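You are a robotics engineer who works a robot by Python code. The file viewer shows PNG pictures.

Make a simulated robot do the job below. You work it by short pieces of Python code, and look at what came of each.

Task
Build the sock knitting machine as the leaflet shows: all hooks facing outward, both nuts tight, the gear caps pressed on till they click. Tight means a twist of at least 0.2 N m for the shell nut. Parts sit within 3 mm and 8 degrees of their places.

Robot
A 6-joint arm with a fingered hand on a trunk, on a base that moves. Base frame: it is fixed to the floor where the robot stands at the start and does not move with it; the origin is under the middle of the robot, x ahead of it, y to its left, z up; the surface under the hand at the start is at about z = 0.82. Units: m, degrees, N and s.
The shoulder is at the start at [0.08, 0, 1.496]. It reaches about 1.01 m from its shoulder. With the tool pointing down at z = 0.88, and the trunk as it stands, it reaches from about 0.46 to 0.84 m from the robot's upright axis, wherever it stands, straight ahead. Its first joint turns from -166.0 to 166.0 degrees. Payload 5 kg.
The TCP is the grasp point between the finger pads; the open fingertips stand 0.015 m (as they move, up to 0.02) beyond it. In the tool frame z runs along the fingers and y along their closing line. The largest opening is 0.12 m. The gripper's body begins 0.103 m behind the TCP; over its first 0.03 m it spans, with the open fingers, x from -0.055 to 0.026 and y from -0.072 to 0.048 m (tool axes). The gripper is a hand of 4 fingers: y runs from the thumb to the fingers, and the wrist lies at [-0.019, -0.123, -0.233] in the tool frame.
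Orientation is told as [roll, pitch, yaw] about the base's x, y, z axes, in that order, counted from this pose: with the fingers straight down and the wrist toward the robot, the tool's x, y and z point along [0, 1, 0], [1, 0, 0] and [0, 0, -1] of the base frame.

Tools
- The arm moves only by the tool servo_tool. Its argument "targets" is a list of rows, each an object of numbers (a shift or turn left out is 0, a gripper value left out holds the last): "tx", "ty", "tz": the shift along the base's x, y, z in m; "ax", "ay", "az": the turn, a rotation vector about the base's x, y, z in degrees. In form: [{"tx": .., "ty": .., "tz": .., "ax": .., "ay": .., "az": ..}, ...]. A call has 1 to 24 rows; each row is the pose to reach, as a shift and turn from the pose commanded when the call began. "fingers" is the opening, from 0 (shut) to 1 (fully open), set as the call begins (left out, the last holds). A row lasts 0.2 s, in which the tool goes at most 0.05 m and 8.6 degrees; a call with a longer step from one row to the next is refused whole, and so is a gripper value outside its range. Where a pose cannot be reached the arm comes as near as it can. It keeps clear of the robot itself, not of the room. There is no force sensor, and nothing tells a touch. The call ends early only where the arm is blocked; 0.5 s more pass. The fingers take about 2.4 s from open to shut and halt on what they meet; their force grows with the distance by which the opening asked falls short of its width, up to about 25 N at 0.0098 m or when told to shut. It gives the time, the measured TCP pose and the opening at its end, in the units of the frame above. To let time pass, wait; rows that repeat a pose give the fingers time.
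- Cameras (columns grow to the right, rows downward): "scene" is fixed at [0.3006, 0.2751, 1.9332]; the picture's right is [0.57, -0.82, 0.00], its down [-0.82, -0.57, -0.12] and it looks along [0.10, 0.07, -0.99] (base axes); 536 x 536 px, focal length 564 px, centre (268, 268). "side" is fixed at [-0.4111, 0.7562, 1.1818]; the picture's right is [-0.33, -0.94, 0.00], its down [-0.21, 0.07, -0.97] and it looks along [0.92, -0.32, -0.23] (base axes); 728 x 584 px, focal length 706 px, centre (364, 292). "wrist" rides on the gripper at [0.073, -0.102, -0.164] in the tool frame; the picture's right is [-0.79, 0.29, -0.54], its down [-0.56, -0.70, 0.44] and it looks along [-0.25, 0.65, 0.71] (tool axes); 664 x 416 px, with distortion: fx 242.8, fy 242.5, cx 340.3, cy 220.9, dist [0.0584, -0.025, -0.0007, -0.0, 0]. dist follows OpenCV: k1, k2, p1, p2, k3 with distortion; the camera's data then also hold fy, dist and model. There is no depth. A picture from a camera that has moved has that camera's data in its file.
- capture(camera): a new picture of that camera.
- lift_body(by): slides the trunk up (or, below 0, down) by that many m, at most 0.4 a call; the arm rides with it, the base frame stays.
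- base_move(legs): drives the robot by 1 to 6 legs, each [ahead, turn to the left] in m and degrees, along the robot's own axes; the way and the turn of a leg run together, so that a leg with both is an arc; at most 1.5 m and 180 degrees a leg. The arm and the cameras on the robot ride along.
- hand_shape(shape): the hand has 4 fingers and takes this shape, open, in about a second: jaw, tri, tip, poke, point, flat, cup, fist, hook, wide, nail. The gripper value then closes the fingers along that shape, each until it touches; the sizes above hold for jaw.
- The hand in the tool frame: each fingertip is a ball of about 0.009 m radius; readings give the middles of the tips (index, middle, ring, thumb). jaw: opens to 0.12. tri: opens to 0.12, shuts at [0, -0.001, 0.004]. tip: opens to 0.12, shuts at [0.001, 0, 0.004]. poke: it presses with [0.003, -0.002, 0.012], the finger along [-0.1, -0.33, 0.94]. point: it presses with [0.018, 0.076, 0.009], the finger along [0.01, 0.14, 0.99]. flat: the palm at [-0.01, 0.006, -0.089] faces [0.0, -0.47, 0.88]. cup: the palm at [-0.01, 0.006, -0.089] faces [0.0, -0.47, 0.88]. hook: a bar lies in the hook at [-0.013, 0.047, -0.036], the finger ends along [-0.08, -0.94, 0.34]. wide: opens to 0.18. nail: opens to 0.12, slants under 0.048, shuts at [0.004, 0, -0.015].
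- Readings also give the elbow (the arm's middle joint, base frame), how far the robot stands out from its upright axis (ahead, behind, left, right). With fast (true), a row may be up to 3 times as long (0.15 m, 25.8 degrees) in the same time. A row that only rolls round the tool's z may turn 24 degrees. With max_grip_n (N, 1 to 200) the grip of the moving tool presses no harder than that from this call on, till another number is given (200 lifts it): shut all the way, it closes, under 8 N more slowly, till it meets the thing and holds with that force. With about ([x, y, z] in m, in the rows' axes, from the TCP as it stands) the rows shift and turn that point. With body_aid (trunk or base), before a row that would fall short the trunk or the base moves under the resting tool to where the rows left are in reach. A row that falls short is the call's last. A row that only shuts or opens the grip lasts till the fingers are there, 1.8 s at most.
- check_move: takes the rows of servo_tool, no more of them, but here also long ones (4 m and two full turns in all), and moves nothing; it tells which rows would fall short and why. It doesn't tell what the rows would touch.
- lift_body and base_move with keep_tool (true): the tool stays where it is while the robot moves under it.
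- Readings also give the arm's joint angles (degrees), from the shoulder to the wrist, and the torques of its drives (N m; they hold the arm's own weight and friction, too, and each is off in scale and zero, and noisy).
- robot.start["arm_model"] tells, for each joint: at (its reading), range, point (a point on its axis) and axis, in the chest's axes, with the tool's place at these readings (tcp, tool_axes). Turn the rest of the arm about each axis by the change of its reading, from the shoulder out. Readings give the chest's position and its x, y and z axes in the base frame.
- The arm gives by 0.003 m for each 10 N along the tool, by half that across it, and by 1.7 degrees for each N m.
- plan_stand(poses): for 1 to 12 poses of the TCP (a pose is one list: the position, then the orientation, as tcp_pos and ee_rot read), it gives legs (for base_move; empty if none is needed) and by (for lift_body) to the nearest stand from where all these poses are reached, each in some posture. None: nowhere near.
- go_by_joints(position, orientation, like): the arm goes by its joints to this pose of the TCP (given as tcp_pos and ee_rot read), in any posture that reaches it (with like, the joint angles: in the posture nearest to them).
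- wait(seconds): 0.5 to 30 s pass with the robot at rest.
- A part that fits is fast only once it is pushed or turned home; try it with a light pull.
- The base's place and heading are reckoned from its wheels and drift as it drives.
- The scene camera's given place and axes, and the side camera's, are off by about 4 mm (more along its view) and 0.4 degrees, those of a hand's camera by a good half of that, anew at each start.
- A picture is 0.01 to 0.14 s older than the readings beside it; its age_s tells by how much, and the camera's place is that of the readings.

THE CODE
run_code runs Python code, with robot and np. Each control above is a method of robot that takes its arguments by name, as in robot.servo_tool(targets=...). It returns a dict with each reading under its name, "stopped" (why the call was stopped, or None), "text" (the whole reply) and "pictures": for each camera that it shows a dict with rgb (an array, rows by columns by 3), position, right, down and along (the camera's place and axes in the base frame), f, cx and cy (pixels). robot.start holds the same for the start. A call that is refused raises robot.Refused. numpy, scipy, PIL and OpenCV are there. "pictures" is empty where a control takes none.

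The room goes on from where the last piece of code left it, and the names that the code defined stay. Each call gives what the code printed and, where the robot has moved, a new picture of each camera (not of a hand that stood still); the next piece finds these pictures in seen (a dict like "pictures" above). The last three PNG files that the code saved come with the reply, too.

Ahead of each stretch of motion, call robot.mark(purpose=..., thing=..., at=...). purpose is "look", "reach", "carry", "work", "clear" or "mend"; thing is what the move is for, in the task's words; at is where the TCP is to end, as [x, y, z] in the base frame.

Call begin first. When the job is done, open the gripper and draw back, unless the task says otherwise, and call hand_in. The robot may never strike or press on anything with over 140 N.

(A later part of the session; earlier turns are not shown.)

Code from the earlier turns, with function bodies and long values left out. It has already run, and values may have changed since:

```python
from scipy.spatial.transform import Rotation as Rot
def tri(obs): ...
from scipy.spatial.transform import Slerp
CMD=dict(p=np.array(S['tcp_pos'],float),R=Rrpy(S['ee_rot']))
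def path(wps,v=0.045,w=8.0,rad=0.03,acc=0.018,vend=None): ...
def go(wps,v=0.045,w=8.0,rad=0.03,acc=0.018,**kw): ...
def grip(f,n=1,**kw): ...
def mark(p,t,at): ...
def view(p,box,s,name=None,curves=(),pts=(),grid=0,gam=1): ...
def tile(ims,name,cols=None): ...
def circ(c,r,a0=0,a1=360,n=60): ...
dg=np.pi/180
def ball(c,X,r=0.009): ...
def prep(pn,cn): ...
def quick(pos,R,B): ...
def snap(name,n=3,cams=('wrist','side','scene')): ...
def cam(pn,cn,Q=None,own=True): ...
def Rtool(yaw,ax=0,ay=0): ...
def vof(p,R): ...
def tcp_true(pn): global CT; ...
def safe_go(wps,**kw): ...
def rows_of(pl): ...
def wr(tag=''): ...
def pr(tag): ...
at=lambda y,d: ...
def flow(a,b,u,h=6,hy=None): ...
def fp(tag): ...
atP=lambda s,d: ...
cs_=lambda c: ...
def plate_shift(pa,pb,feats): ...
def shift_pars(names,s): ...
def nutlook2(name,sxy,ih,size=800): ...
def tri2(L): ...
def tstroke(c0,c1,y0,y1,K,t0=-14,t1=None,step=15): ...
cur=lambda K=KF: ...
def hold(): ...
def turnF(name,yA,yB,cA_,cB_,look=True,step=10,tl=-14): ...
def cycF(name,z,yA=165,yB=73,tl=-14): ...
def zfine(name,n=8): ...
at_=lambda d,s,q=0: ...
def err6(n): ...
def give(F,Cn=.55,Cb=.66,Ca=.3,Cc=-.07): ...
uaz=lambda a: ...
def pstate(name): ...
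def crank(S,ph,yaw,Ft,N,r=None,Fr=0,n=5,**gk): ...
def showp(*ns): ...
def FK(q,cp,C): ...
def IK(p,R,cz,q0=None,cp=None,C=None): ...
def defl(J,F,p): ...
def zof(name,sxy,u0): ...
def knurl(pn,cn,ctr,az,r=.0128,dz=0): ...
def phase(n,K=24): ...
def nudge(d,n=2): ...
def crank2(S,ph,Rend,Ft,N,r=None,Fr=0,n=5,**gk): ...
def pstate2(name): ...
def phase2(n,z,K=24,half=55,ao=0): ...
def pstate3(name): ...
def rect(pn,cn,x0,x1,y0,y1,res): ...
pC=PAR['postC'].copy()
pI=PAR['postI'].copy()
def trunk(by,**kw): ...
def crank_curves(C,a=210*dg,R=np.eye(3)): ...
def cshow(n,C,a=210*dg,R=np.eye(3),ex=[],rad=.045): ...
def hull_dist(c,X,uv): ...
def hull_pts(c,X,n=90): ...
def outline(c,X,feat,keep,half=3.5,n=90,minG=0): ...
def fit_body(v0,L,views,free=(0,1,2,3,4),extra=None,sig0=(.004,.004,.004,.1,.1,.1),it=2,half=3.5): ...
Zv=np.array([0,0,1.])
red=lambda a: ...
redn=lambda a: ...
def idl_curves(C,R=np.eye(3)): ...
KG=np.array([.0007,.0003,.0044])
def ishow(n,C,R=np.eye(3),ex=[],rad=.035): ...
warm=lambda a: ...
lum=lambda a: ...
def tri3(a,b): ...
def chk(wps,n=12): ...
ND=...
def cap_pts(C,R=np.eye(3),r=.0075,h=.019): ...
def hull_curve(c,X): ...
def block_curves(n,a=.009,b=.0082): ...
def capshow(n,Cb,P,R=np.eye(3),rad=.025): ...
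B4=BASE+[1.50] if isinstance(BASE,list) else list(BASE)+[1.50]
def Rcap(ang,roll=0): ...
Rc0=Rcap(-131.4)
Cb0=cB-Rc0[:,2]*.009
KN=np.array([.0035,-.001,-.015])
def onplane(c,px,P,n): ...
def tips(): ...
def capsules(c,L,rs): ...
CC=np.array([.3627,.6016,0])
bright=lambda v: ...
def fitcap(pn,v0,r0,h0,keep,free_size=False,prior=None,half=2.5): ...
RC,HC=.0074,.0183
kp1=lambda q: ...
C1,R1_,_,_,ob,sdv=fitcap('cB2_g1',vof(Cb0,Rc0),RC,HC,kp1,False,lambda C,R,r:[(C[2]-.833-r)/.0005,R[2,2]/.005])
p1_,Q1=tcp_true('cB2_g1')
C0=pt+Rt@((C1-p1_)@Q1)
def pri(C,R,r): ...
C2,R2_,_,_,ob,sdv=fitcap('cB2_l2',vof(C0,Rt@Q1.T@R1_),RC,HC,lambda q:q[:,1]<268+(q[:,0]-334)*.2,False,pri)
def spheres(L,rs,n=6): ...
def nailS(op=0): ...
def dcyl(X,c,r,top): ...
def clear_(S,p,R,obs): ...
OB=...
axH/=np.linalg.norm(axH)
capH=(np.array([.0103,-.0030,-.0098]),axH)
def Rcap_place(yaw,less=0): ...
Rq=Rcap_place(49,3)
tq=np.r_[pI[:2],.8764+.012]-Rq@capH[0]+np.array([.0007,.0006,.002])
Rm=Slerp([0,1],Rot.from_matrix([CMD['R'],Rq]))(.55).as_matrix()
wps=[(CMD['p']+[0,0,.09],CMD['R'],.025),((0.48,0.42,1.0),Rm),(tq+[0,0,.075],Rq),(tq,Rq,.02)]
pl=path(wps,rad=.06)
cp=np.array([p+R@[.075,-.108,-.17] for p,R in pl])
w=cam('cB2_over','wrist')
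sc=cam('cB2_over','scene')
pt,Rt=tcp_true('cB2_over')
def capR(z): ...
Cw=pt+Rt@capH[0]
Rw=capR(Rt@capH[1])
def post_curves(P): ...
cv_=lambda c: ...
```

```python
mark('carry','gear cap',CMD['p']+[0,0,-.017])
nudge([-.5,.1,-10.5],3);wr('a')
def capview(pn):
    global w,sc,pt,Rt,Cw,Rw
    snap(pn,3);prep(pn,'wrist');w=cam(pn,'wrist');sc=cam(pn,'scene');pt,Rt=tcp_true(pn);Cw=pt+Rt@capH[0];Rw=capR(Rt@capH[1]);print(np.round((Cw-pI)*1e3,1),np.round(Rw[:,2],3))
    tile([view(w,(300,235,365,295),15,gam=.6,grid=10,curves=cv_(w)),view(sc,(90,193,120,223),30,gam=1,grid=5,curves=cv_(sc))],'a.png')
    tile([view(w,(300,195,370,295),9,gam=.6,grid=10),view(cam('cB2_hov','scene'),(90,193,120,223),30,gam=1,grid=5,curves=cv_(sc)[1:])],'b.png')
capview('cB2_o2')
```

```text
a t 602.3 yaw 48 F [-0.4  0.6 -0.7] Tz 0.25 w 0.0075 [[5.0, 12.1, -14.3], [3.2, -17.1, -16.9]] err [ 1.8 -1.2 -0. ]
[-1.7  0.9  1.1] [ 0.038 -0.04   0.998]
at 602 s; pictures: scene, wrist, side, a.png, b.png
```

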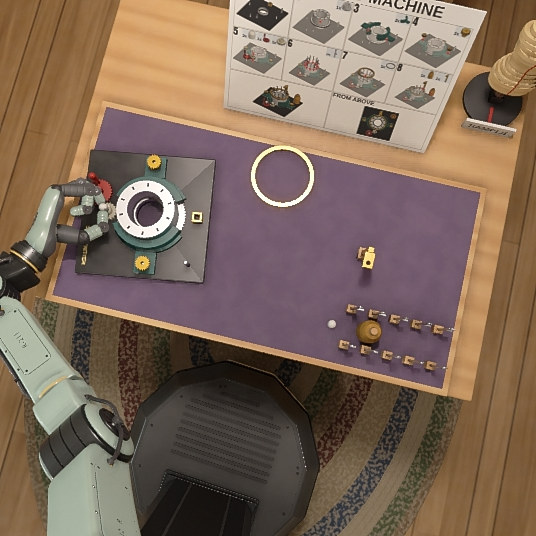

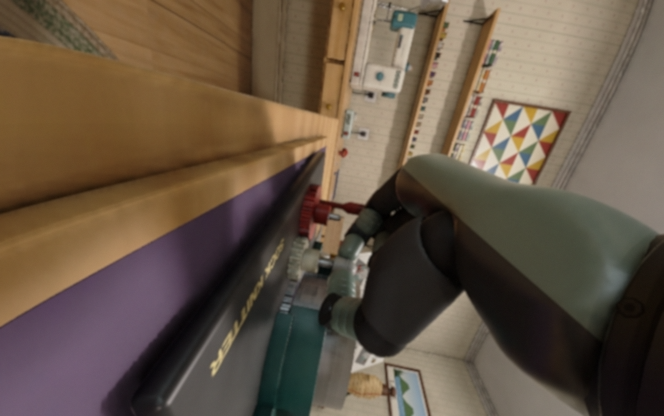

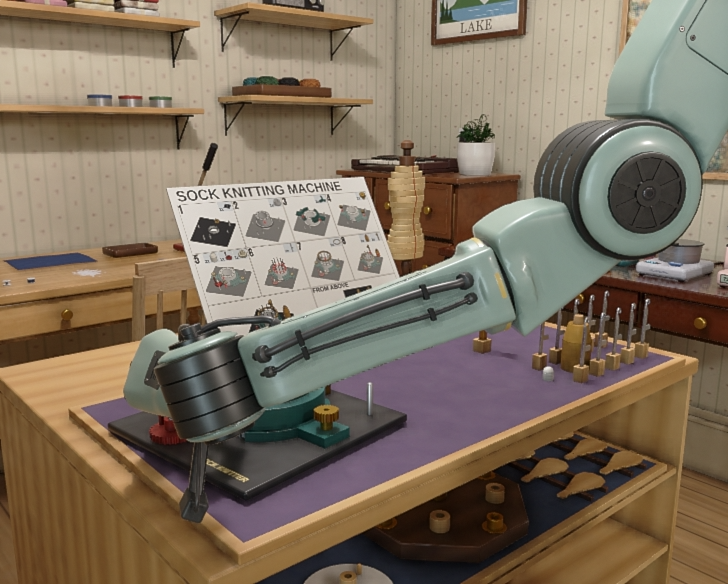

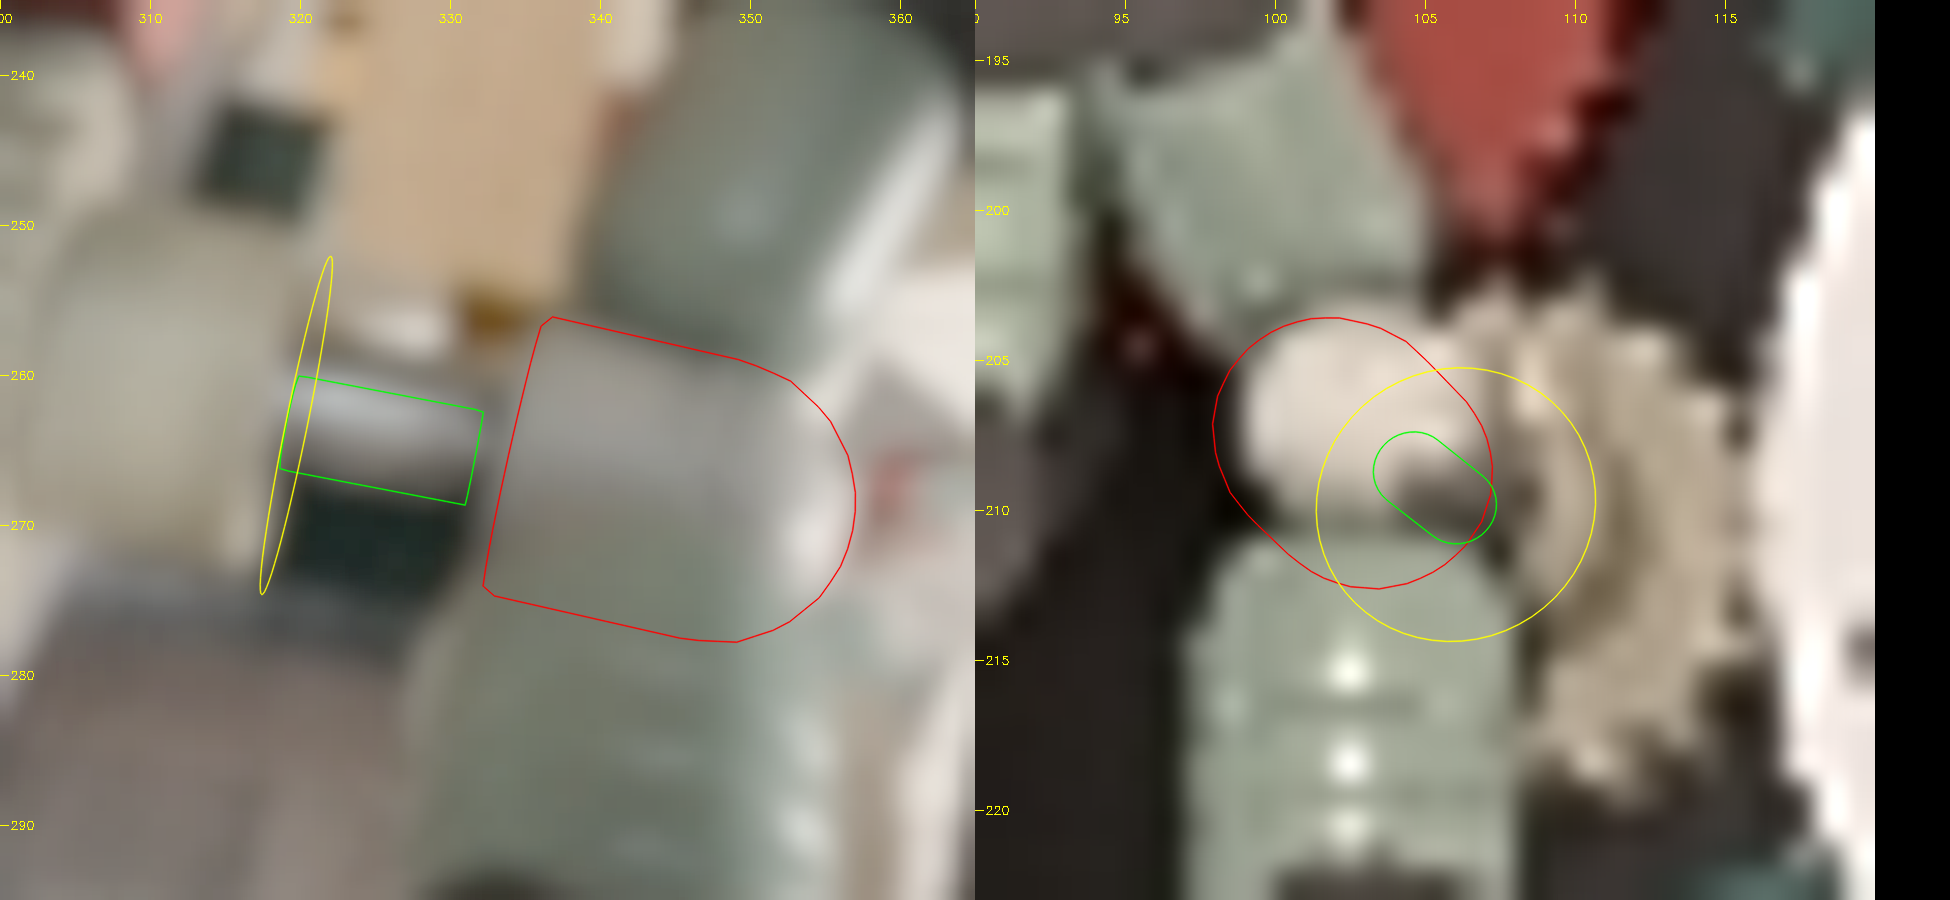

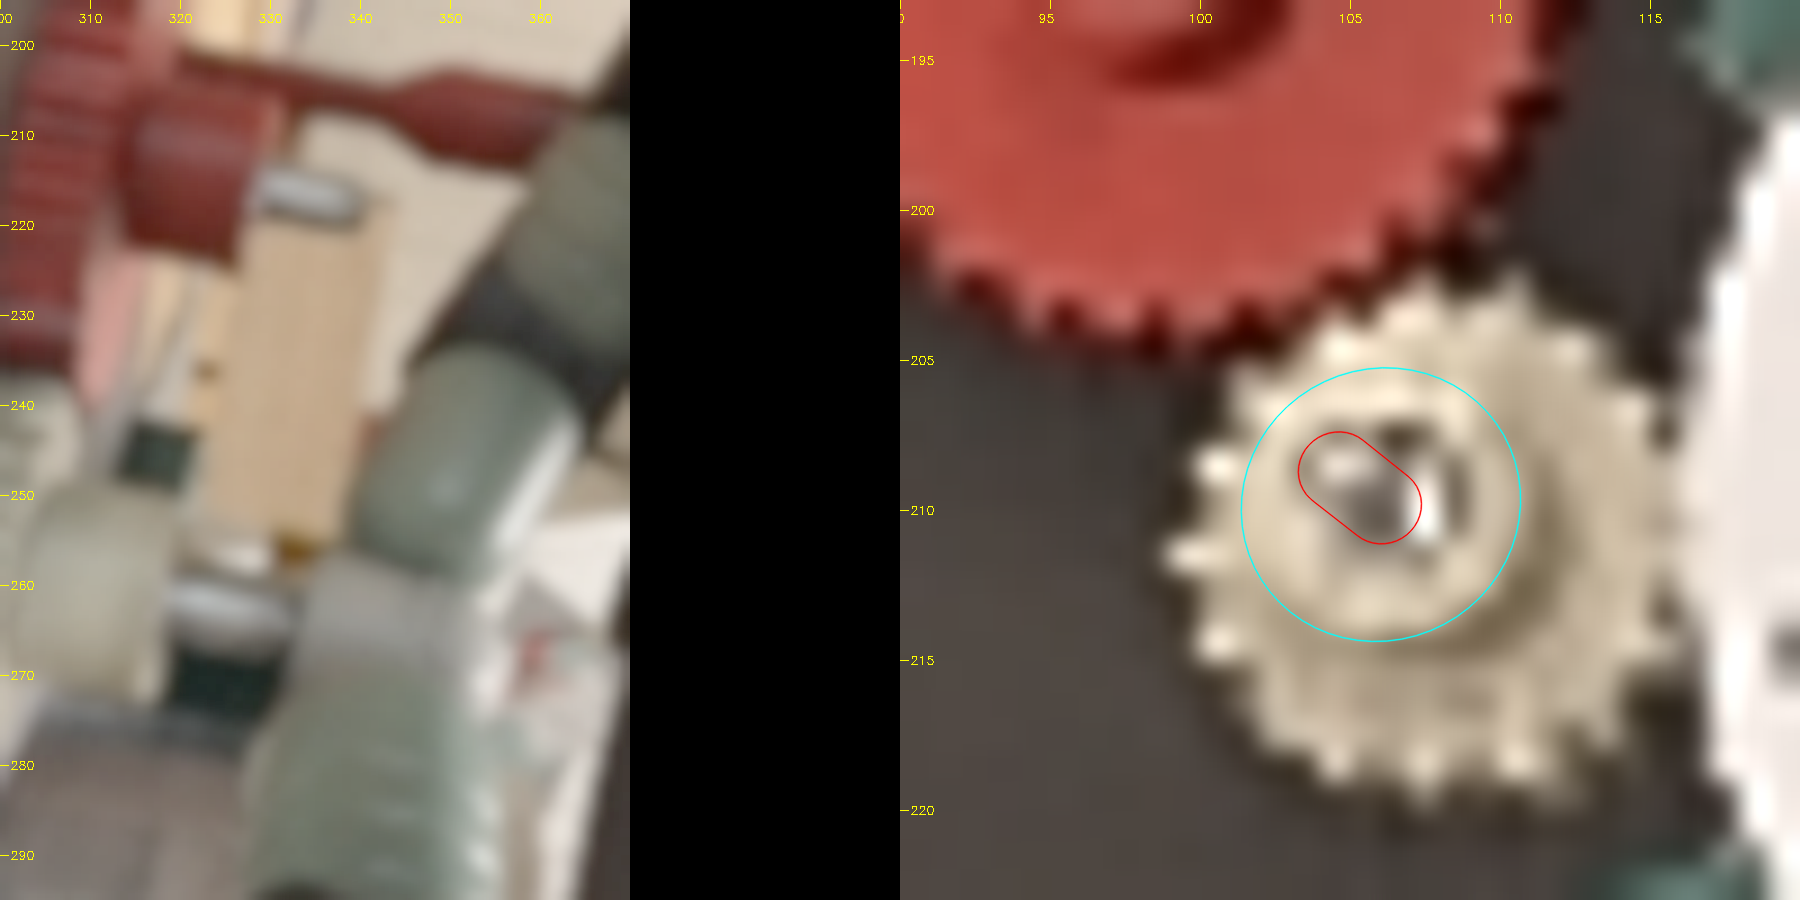

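```python
nudge([0,0,-6.5],3);wr('a');capview('cB2_o3')
```

```text
a t 603.1 yaw 48 F [-0.9  0.6 -0.6] Tz 0.32 w 0.0075 [[5.0, 12.1, -14.3], [3.2, -17.1, -16.9]] err [ 1.8 -0.7  1.4]
[ 0.2  0.3 -4.7] [ 0.038 -0.039  0.999]
at 603 s; pictures: scene, wrist, side, a.png, b.png
```

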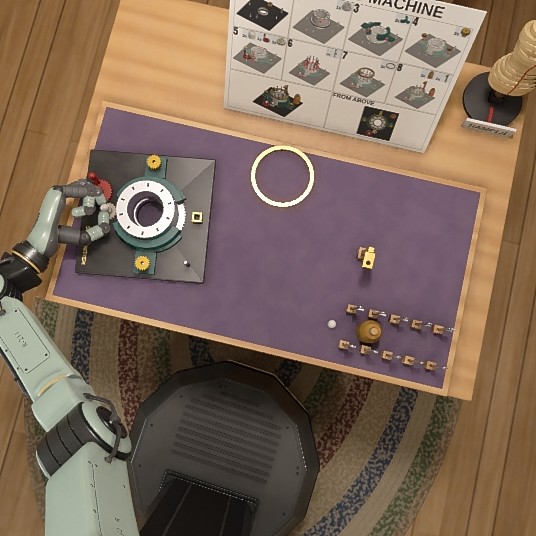

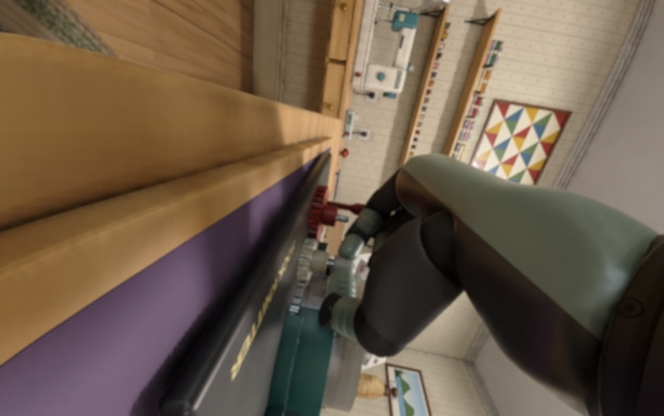

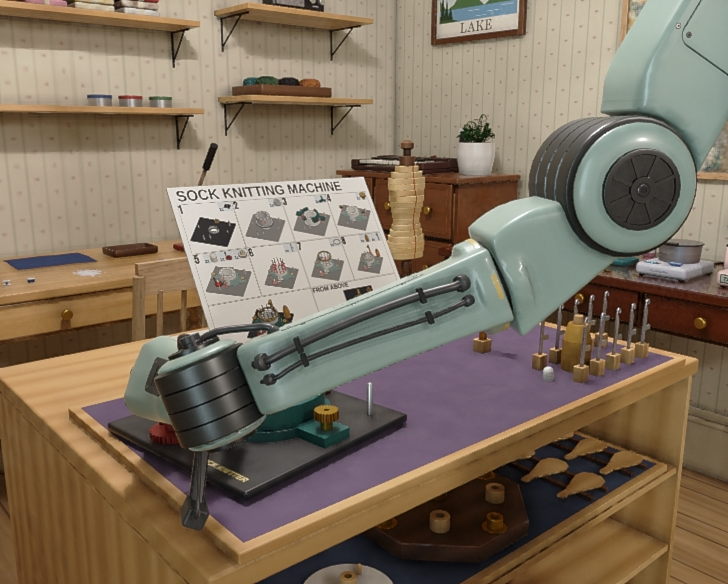

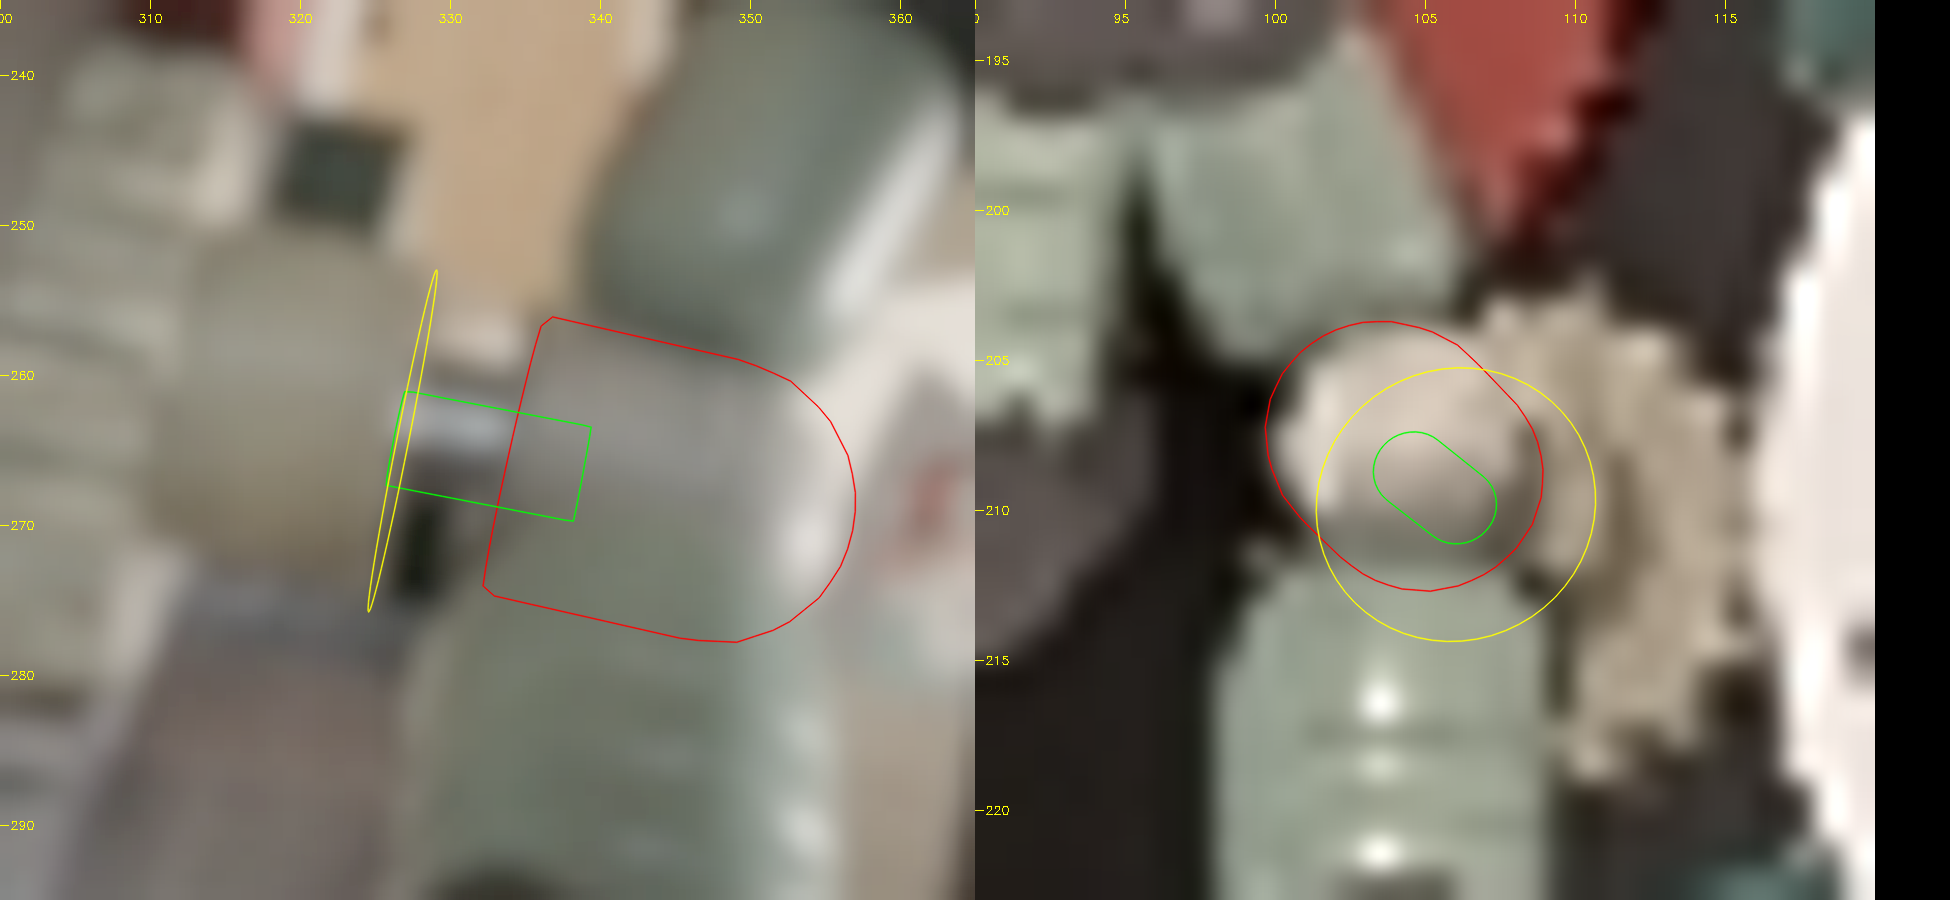

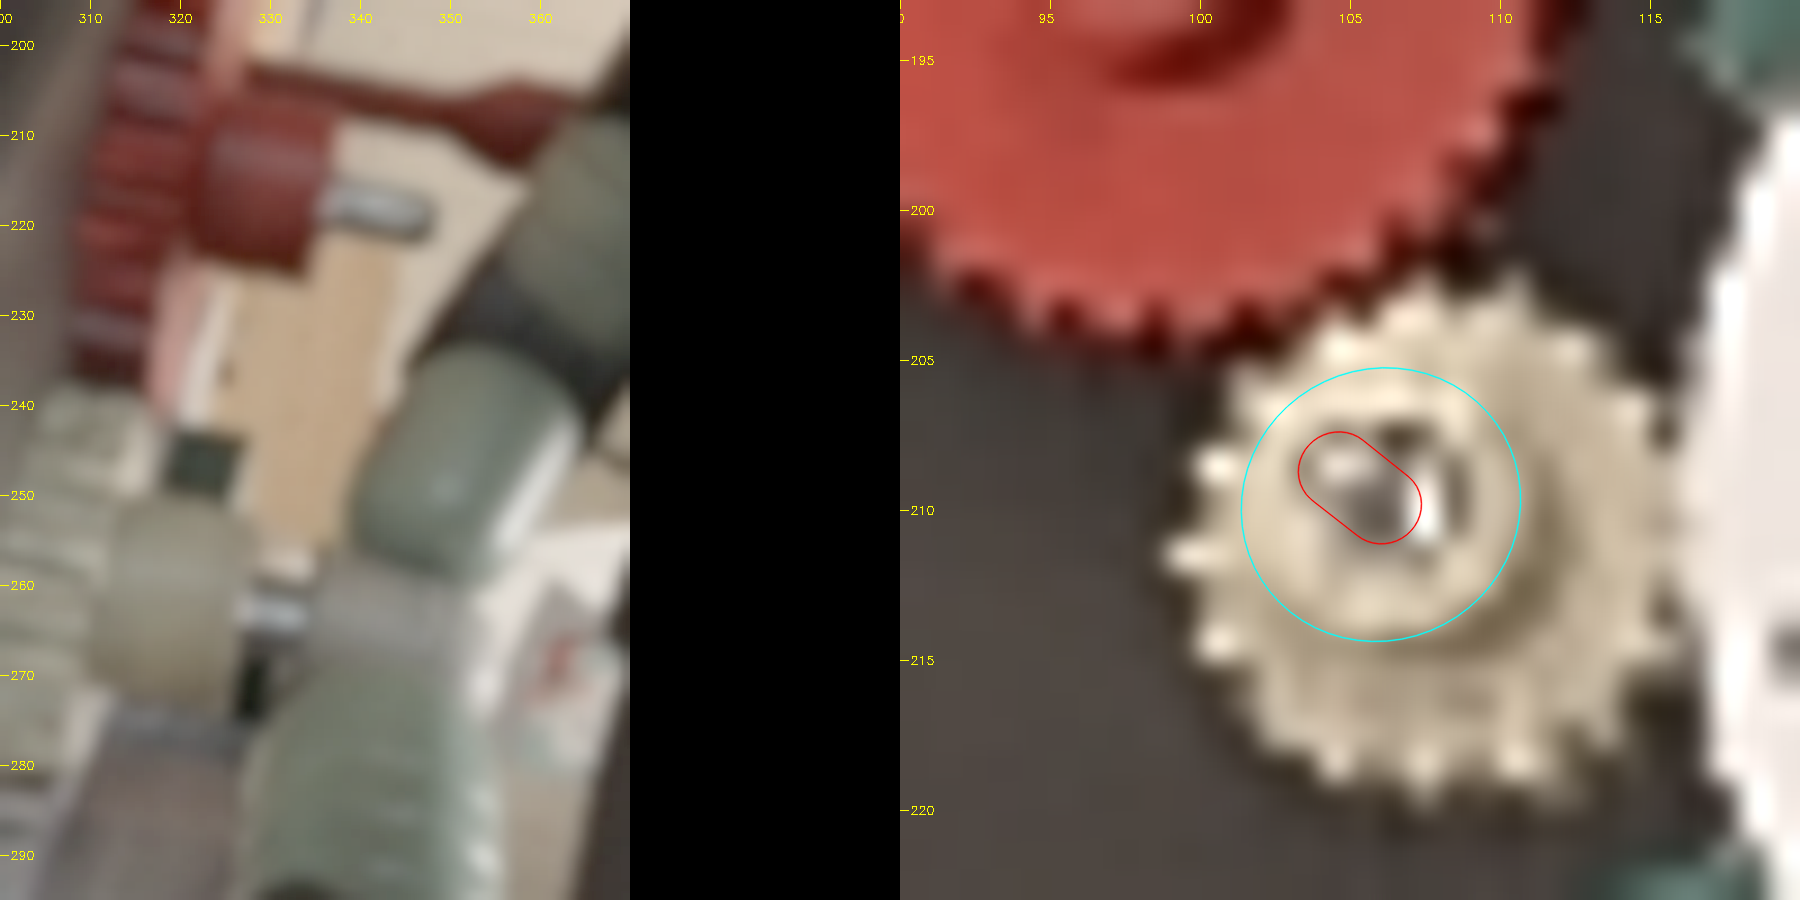

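```python
nudge([0,0,-2.5],1);wr('a');snap('cB2_o4',2,('wrist',))
mark('clear','gear cap',CMD['p']+[0,0,.07])
grip(.16,1,quiet=True);tips();snap('cB2_o5',2,('wrist',))
go([(CMD['p']+[-.002,.002,.035],None,.012)]);snap('cB2_o6',3)
tile([view(cam(k,'wrist'),(275,200,365,290),7,gam=.6,grid=10) for k in('cB2_o4','cB2_o5','cB2_o6')],'a.png')
```

```text
a t 604.2 yaw 48 F [-1.4  0.3  2.1] Tz 0.46 w 0.008 [[5.1, 10.7, -14.8], [2.9, -17.0, -16.2]] err [ 1.2 -0.6 -0.4]
t 605.7 gap 39.4 w 0.0197 [[3.9, 18.8, -13.0], [3.1, -20.4, -16.4]]
t 606.9 tcp [0.3305, 0.6696, 0.9104] [-61.9, -8.3, 48.4] err mm [ 0.  -1.3 -0.5] deg [ 0.48  0.17 -0.49] w 0.0195 stop None
   q [-61.7, 19.4, 0.0, 58.0, -76.0, -75.2, 33.3] tq [-0.7, 19.12, 0.83, 9.36, -1.98, -0.42, 0.26] chest [-0.0793, 0.1861, 1.5012]
at 607 s; pictures: scene, wrist, side, a.png
```

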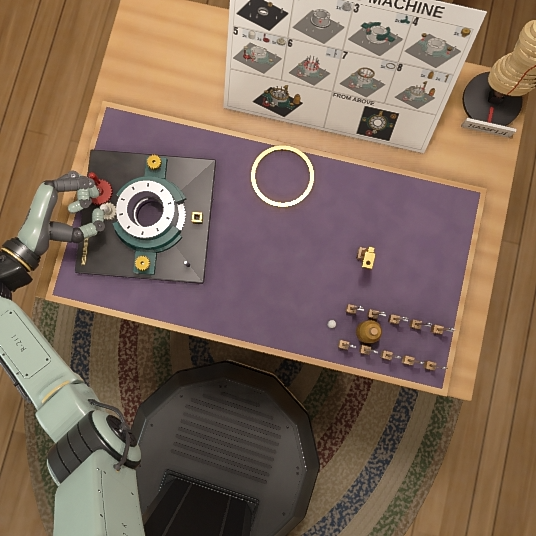

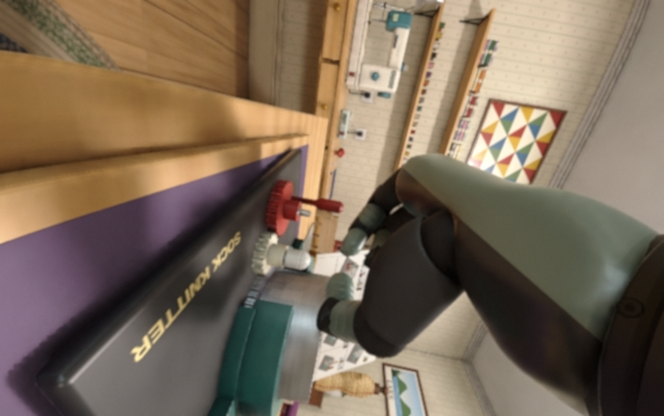

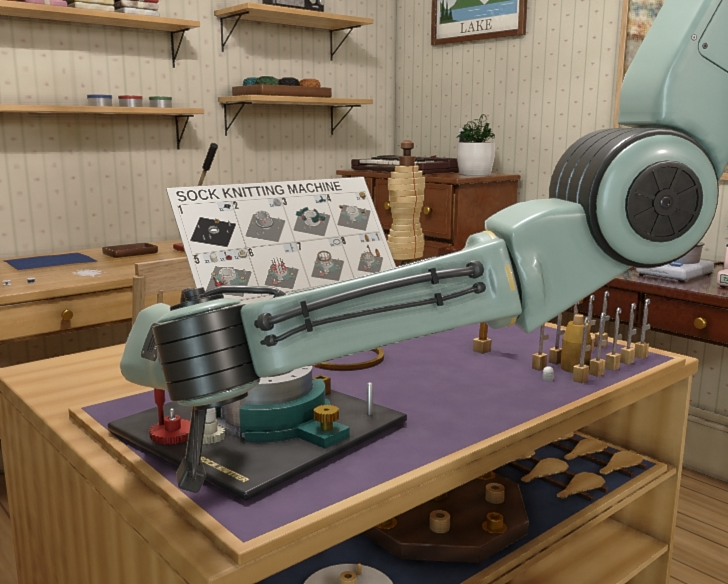

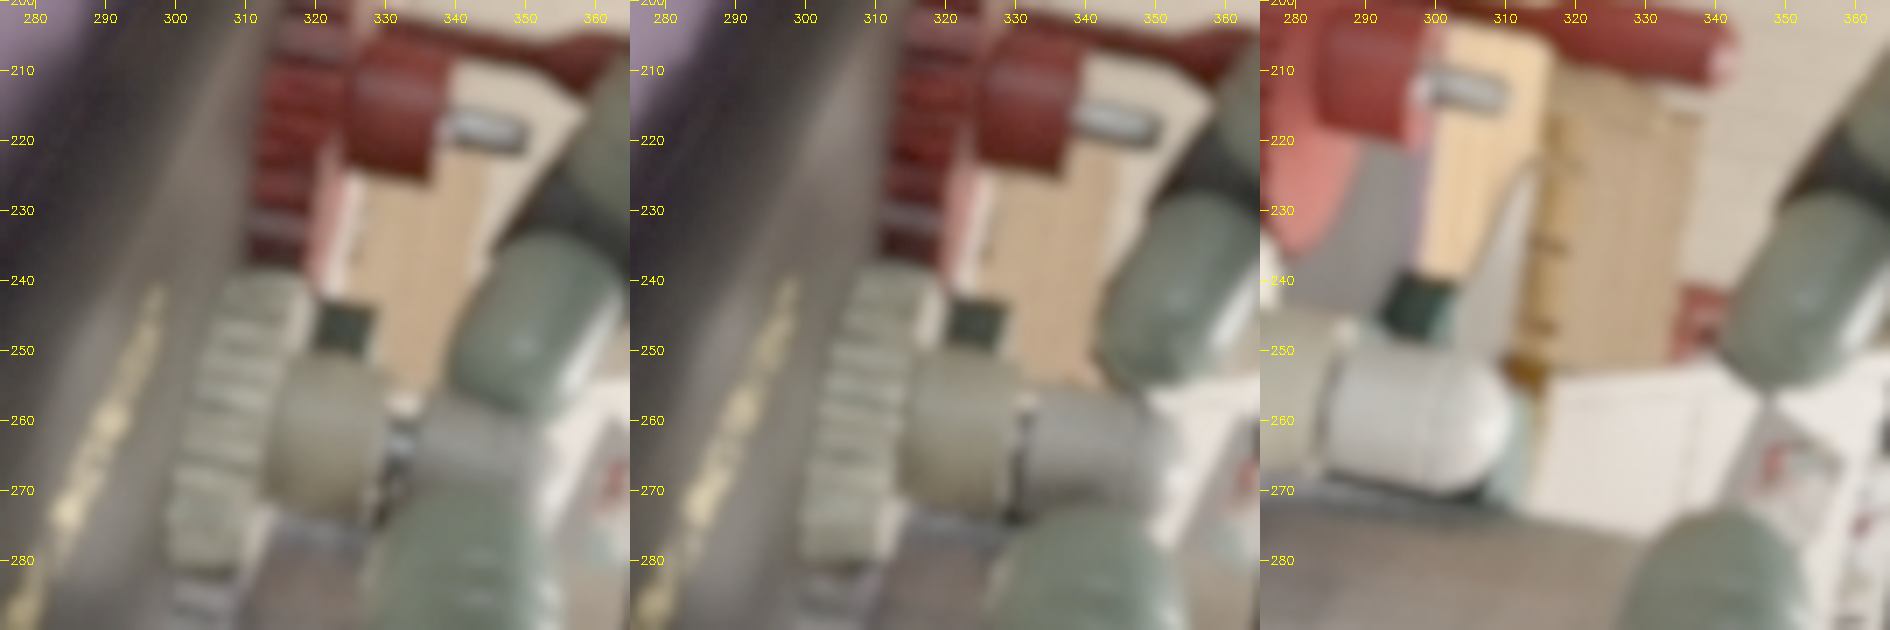

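```python
def ov(pn,cn,chains,box,s):
    c=cam(pn,cn);p,R=tcp_true(pn);cv=[]
    im=None
    for L,rs in chains:
        cv+= [ball(c,p+R@np.array(l)*1e-3,r*1e-3) for l,r in zip(L,rs)]
    return view(c,box,s,gam=.6,grid=10,curves=cv)
MID=([(-12,-4,-56),(-12,10,-38),(-12,38,-42),(-12,42,-88)],[9,9,10,11]);RNG=([(-33.5,-7.6,-66),(-33.5,7,-46),(-33.5,35,-45),(-33.5,42,-88)],[9,9,10,11])
tile([ov('cB2_o6','scene',[MID,RNG],(15,160,115,260),9),ov('cB2_l2','side',[MID,RNG],(480,255,570,345),10)],'a.png')
IDX=([(3.6,10,5.3),(4,21,-10),(6,38,-37),(10,42,-85)],[9,9,10,11]);THB=([(0,-12,4.3),(0,-24,-15),(0,-42,-46),(0,-35,-95)],[10,11,13,20])
tile([ov('cB_over','wrist',[IDX,THB],(290,150,480,380),4),ov('cB_over','side',[IDX,THB,MID,RNG],(140,310,250,430),8)],'b.png')
tile([ov('cB_lift','side',[IDX,THB,MID,RNG],(530,230,650,350),7),ov('id_lift','side',[IDX,THB,MID,RNG],(190,250,320,380),7)],'c.png')
```

```text
Traceback (most recent call last):
  File "code228", line 11, in <module>
    tile([ov('cB_lift','side',[IDX,THB,MID,RNG],(530,230,650,350),7),ov('id_lift','side',[IDX,THB,MID,RNG],(190,250,320,380),7)],'c.png')
          ~~^^^^^^^^^^^^^^^^^^^^^^^^^^^^^^^^^^^^^^^^^^^^^^^^^^^^^^^^
  File "code228", line 2, in ov
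    c=cam(pn,cn);p,R=tcp_true(pn);cv=[]
  File "code24", line 7, in cam
    Q=PAR if Q is None else Q; p=PICS[pn][cn]; q=dict(p); R=camR(p); U,_,Vt=np.linalg.svd(R);R=U@Vt; o=np.array(p['position'],float)
                                 ~~~~~~~~^^^^
KeyError: 'side'
at 607 s; pictures: a.png, b.png
```

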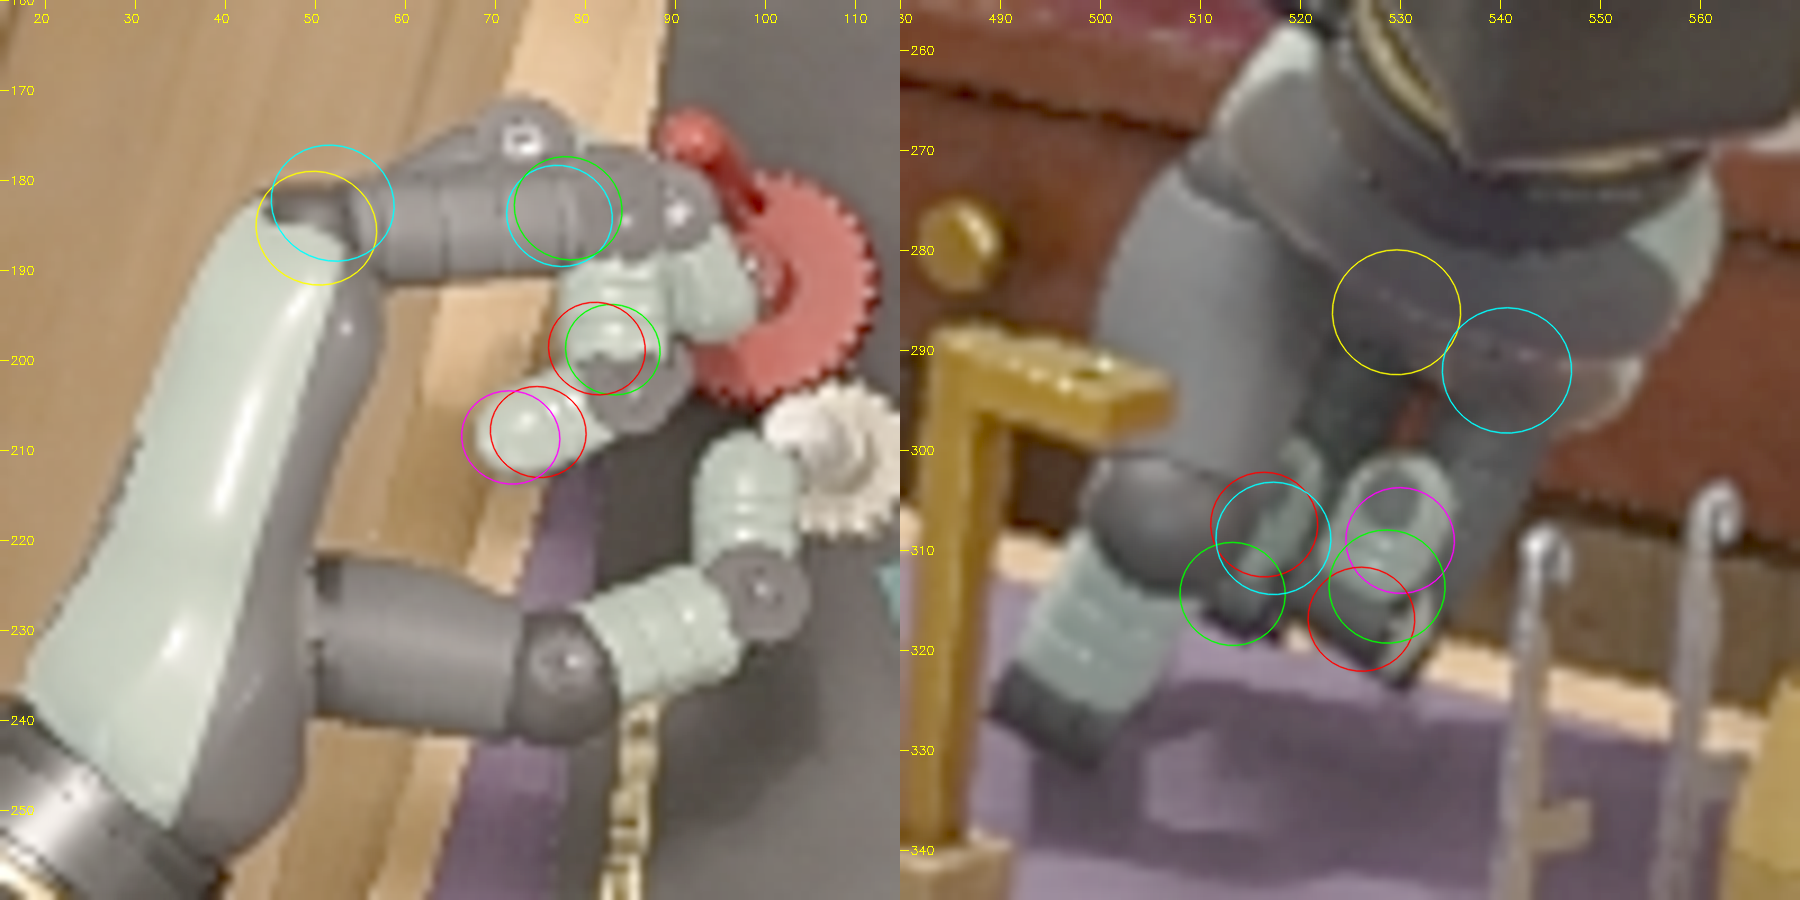

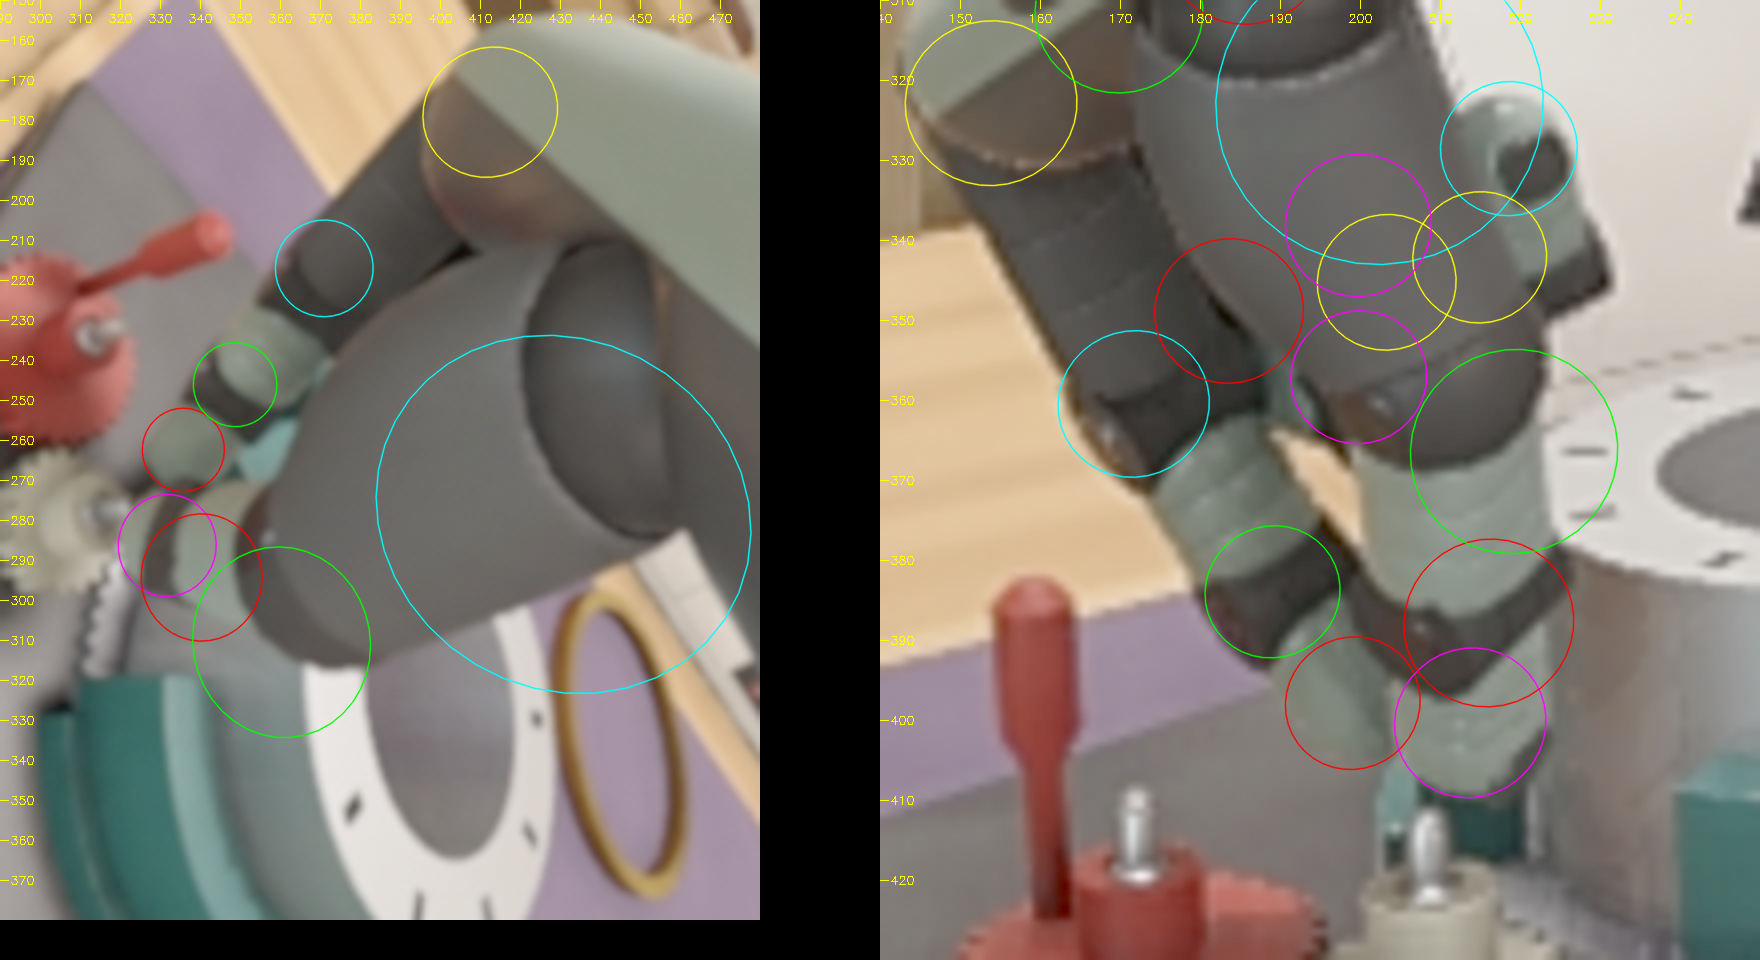

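```python
def tl(pn,cn,px,x):
    c=cam(pn,cn);p,R=tcp_true(pn);return np.round((onplane(c,px,p+R[:,0]*x*1e-3,R[:,0])-p)@R*1e3,1)
for nm,px,x in (('rPIP',(83.5,183.5),-40),('rDIP',(85,203),-40),('rTip',(73,208.5),-34),('rMCP',(52,185),-40),('mPIP',(89,183.5),-20),('mDIP',(91,200),-20),('tIP',(99,226),-6),('tMCP',(78,235),-8),('tBase',(50,231),0),('iPIP',(73,176),-2)):
    print(nm,tl('cB2_o6','scene',px,x))
def tr2(pn,a,b):
    p,R=tcp_true(pn);X,res=tri([(cam(pn,'wrist'),np.array(a,float)),(cam(pn,'side'),np.array(b,float))]);return np.round((X-p)@R*1e3,1),np.round(res,1)
print('tIP',tr2('cB_over',(338,288),(213,386)),'tMCP',tr2('cB_over',(370,295),(210,357)),'iDIP',tr2('cB_over',(350,246),(189,384)),'iPIP',tr2('cB_over',(372,219),(176,361)))
```

```text
rPIP [-40.   31.8 -37.6]
rDIP [-40.   -2.5 -43.1]
rTip [-34.   -7.8 -64. ]
rMCP [-40.   36.6 -90.2]
mPIP [-20.   34.5 -23.3]
mDIP [-20.    4.5 -26.7]
tIP [ -6.  -42.4 -20.2]
tMCP [ -8.  -52.  -60.9]
tBase [  -0.   -35.5 -104.4]
iPIP [ -2.   55.4 -43.6]
tIP (array([  3.9, -23.2, -18.6]), array([[ 1.2,  1.3],
       [-1. ,  0.6]])) tMCP (array([  4.5, -37.9, -58.9]), array([[-0.4, -0.3],
       [ 0.2, -0.2]])) iDIP (array([ 2.6, 23. , -8.8]), array([[-0.2, -0.3],
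       [ 0.3, -0.1]])) iPIP (array([  1.1,  41. , -32.5]), array([[ 0.7,  1.3],
       [-1.1,  0.3]]))
at 607 s; pictures: none, as the robot has not moved
```

```python
def handS(g,shape='tip'):
    h=g/2
    if shape=='tip':
        I=[(1.5,h,4.7),(2.5,h+11,-10),(3,41+(h-10)*.55,-34),(8,40,-85)];Tb=[(.5,-h-1,3.5),(3.5,-h-12,-18),(4.5,-38-(h-11)*.55,-58),(3,-33,-100)]
    else:
        I=[(4.5,h-1.5,-14),(4.5,h+16,-22),(5,50+(h-15)*.6,-45),(8,40,-85)];Tb=[(3.2,-h-1.5,-16.5),(2,-h-24,-21),(1,-50-(h-15)*.6,-61),(2,-35,-102)]
    M=[(-12,-4,-56),(-12,4,-35),(-12,34,-32),(-12,40,-88)];G=[(-33.5,-8,-66),(-33.5,-1,-48),(-33.5,32,-44),(-35,38,-90)]
    S=[spheres(np.array(L)*1e-3,np.array(r)*1e-3) for L,r in((I,[9,9.5,10.5,11]),(Tb,[10,11.5,14,20]),(M,[9,10,10.5,11]),(G,[9,10,10.5,11]))]
    P=[spheres(np.array([(x,30,-105),(x,-50,-140),(-19,-100,-190)])*1e-3,[.02,.022,.04]) for x in(-40,-15,9)]
    return np.vstack(S+P+[[[.076,-.110,-.172,.02]]])
def minclr(S,p,R,obs):
    o=clear_(S,p,R,obs);k=min(o,key=o.get);return k,o[k]
uN_=uaz(-68.2)
def store_obs(left=range(10)):
    o={}
    for k in range(10):
        o['blk%d'%k]=(ND[k],.011,.855)
        if k in left: o['n%d'%k]=(ND[k],.0035,.924);o['hk%d'%k]=(ND[k][:2]+uN_[:2]*.005,.0025,.924);o['bt%d'%k]=(ND[k][:2]+uN_[:2]*.011,.003,.890)
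    o.update(cone=((.4194,.129),.022,.878),cone2=((.4194,.129),.018,.902),core=((.4194,.129),.007,.914),mast=((.5376,.2209),.007,.936),arm=((.5376-.028,.2209-.011),.009,.936))
    return o
cA=np.array([.392,.1937,.833]);OS=store_obs()
for shp,K in (('tip',KG),('nail',KN)):
    S=handS(46,shp)
    for tl_ in (-15,-25,-35,-45):
        row=[]
        for yw in range(-30,51,10):
            R=Rtool(yw,0,tl_);p=cA+[0,0,.010]-R@K;row.append('%d:%s %d'%((yw,)+minclr(S,p,R,OS)))
        print(shp,tl_,row)
OB2={k:v for k,v in OB.items() if k not in('pC','pI','hubC')};OB2['capB']=(pI,.0075,.886)
for shp,K in (('tip',KG),('nail',KN)):
    S=handS(40,shp)
    for tl_ in (-15,-25,-35,-45):
        row=[]
        for yw in range(70,141,10):
            R=Rtool(yw,0,tl_);p=np.r_[pC[:2],.880]-R@K;row.append('%d:%s %d'%((yw,)+minclr(S,p,R,OB2)))
        print('place',shp,tl_,row)
```

```text
tip -15 ['-30:n0 -13', '-20:blk0 -6', '-10:blk0 -3', '0:n0 -5', '10:n0 -5', '20:n0 -4', '30:n0 0', '40:blk5 2', '50:blk5 -2']
tip -25 ['-30:blk0 -8', '-20:blk0 -6', '-10:blk0 -2', '0:n0 0', '10:n0 1', '20:n0 5', '30:blk5 7', '40:blk5 3', '50:blk5 -1']
tip -35 ['-30:blk0 -8', '-20:blk0 -5', '-10:blk0 0', '0:blk0 5', '10:blk0 9', '20:blk5 11', '30:blk5 7', '40:blk5 3', '50:blk5 0']
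tip -45 ['-30:blk0 -9', '-20:blk0 -4', '-10:blk0 1', '0:blk0 6', '10:blk0 9', '20:blk5 11', '30:blk5 7', '40:blk5 3', '50:blk5 0']
nail -15 ['-30:hk0 -12', '-20:blk0 -13', '-10:blk0 -10', '0:n0 -7', '10:n0 -10', '20:n0 -10', '30:n0 -7', '40:blk5 -5', '50:blk5 -12']
nail -25 ['-30:blk0 -12', '-20:blk0 -13', '-10:blk0 -8', '0:n0 -5', '10:n0 -6', '20:n0 -5', '30:n0 -1', '40:blk5 -4', '50:blk5 -11']
nail -35 ['-30:blk0 -13', '-20:blk0 -13', '-10:blk0 -8', '0:n0 -2', '10:n0 -2', '20:n0 2', '30:blk5 4', '40:blk5 -3', '50:blk5 -10']
nail -45 ['-30:blk0 -14', '-20:blk0 -13', '-10:blk0 -7', '0:blk0 0', '10:n0 4', '20:n0 9', '30:blk5 4', '40:blk5 -2', '50:blk5 -10']
place tip -15 ['70:capB -1', '80:capB -1', '90:capB 2', '100:capB 5', '110:capB 9', '120:shell 9', '130:shell 10', '140:handle 8']
place tip -25 ['70:capB -2', '80:capB -2', '90:capB -1', '100:capB 2', '110:capB 6', '120:cyl 8', '130:cyl 7', '140:cyl 8']
place tip -35 ['70:capB -3', '80:capB -4', '90:capB -3', '100:capB -1', '110:capB 3', '120:cyl 5', '130:cyl 2', '140:cyl 2']
place tip -45 ['70:capB -3', '80:capB -5', '90:capB -6', '100:capB -4', '110:capB -1', '120:cyl 2', '130:cyl -3', '140:cyl -5']
place nail -15 ['70:handle -12', '80:handle -11', '90:handle -9', '100:handle -7', '110:handle -6', '120:handle -5', '130:handle -3', '140:handle -1']
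place nail -25 ['70:capB -12', '80:handle -7', '90:handle -5', '100:handle -3', '110:shell -5', '120:shell -5', '130:shell -2', '140:handle 2']
place nail -35 ['70:capB -12', '80:capB -7', '90:capB -2', '100:cyl 0', '110:shell -5', '120:cyl -5', '130:cyl -4', '140:cyl -2']
place nail -45 ['70:capB -13', '80:capB -8', '90:capB -4', '100:shell 0', '110:cyl -5', '120:cyl -8', '130:cyl -9', '140:cyl -7']
at 607 s; pictures: none, as the robot has not moved
```

```python
for yw,tl_ in ((25,-28),(15,-33),(10,-35),(25,-25)):
    R=Rtool(yw,0,tl_);p=cA+[0,0,.010]-R@KG
    t=robot.check_move(targets=rows_of([(np.array([.35,.55,1.0]),Rtool(40,0,-40)),(p+[0,0,.12],R),(p,R)]))['text'];print(yw,tl_,t[:700],'\n')
```

```text
25 -28 would fall short: row 2, 3 (row 2: the arm would meet the robot's body; short by 0.112 m and 6.0 degrees; the last pose is in reach with the trunk moved by -0.2 m; with body_aid the robot looks for a place from which the rows are in reach)
fingertips at the last pose, as now bent (base frame): [[0.404, 0.212, 0.856], [0.38, 0.208, 0.901], [0.383, 0.193, 0.92], [0.369, 0.196, 0.859]] 

15 -33 would fall short: row 3 (row 3: the arm would meet the robot's body; short by 0.106 m and 0.0 degrees; the last pose is in reach with the trunk moved by 0.05 m; with body_aid the robot looks for a place from which the rows are in reach)
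fingertips at the last pose, as now bent (base frame): [[0.407, 0.211, 0.855], [0.381, 0.214, 0.899], [0.381, 0.201, 0.919], [0.369, 0.201, 0.858]] 

10 -35 every row is in reach
fingertips at the last pose, as now bent (base frame): [[0.408, 0.21, 0.855], [0.382, 0.217, 0.898], [0.382, 0.205, 0.919], [0.37, 0.204, 0.857]] 

25 -25 would fall short: row 2, 3 (row 2: the arm would meet the robot's body; short by 0.104 m and 6.0 degrees; the last pose is in reach with the trunk moved by -0.15 m; with body_aid the robot looks for a place from which the rows are in reach)
fingertips at the last pose, as now bent (base frame): [[0.404, 0.211, 0.857], [0.381, 0.205, 0.901], [0.385, 0.189, 0.92], [0.369, 0.195, 0.859]]
at 607 s; pictures: scene, wrist, side
```

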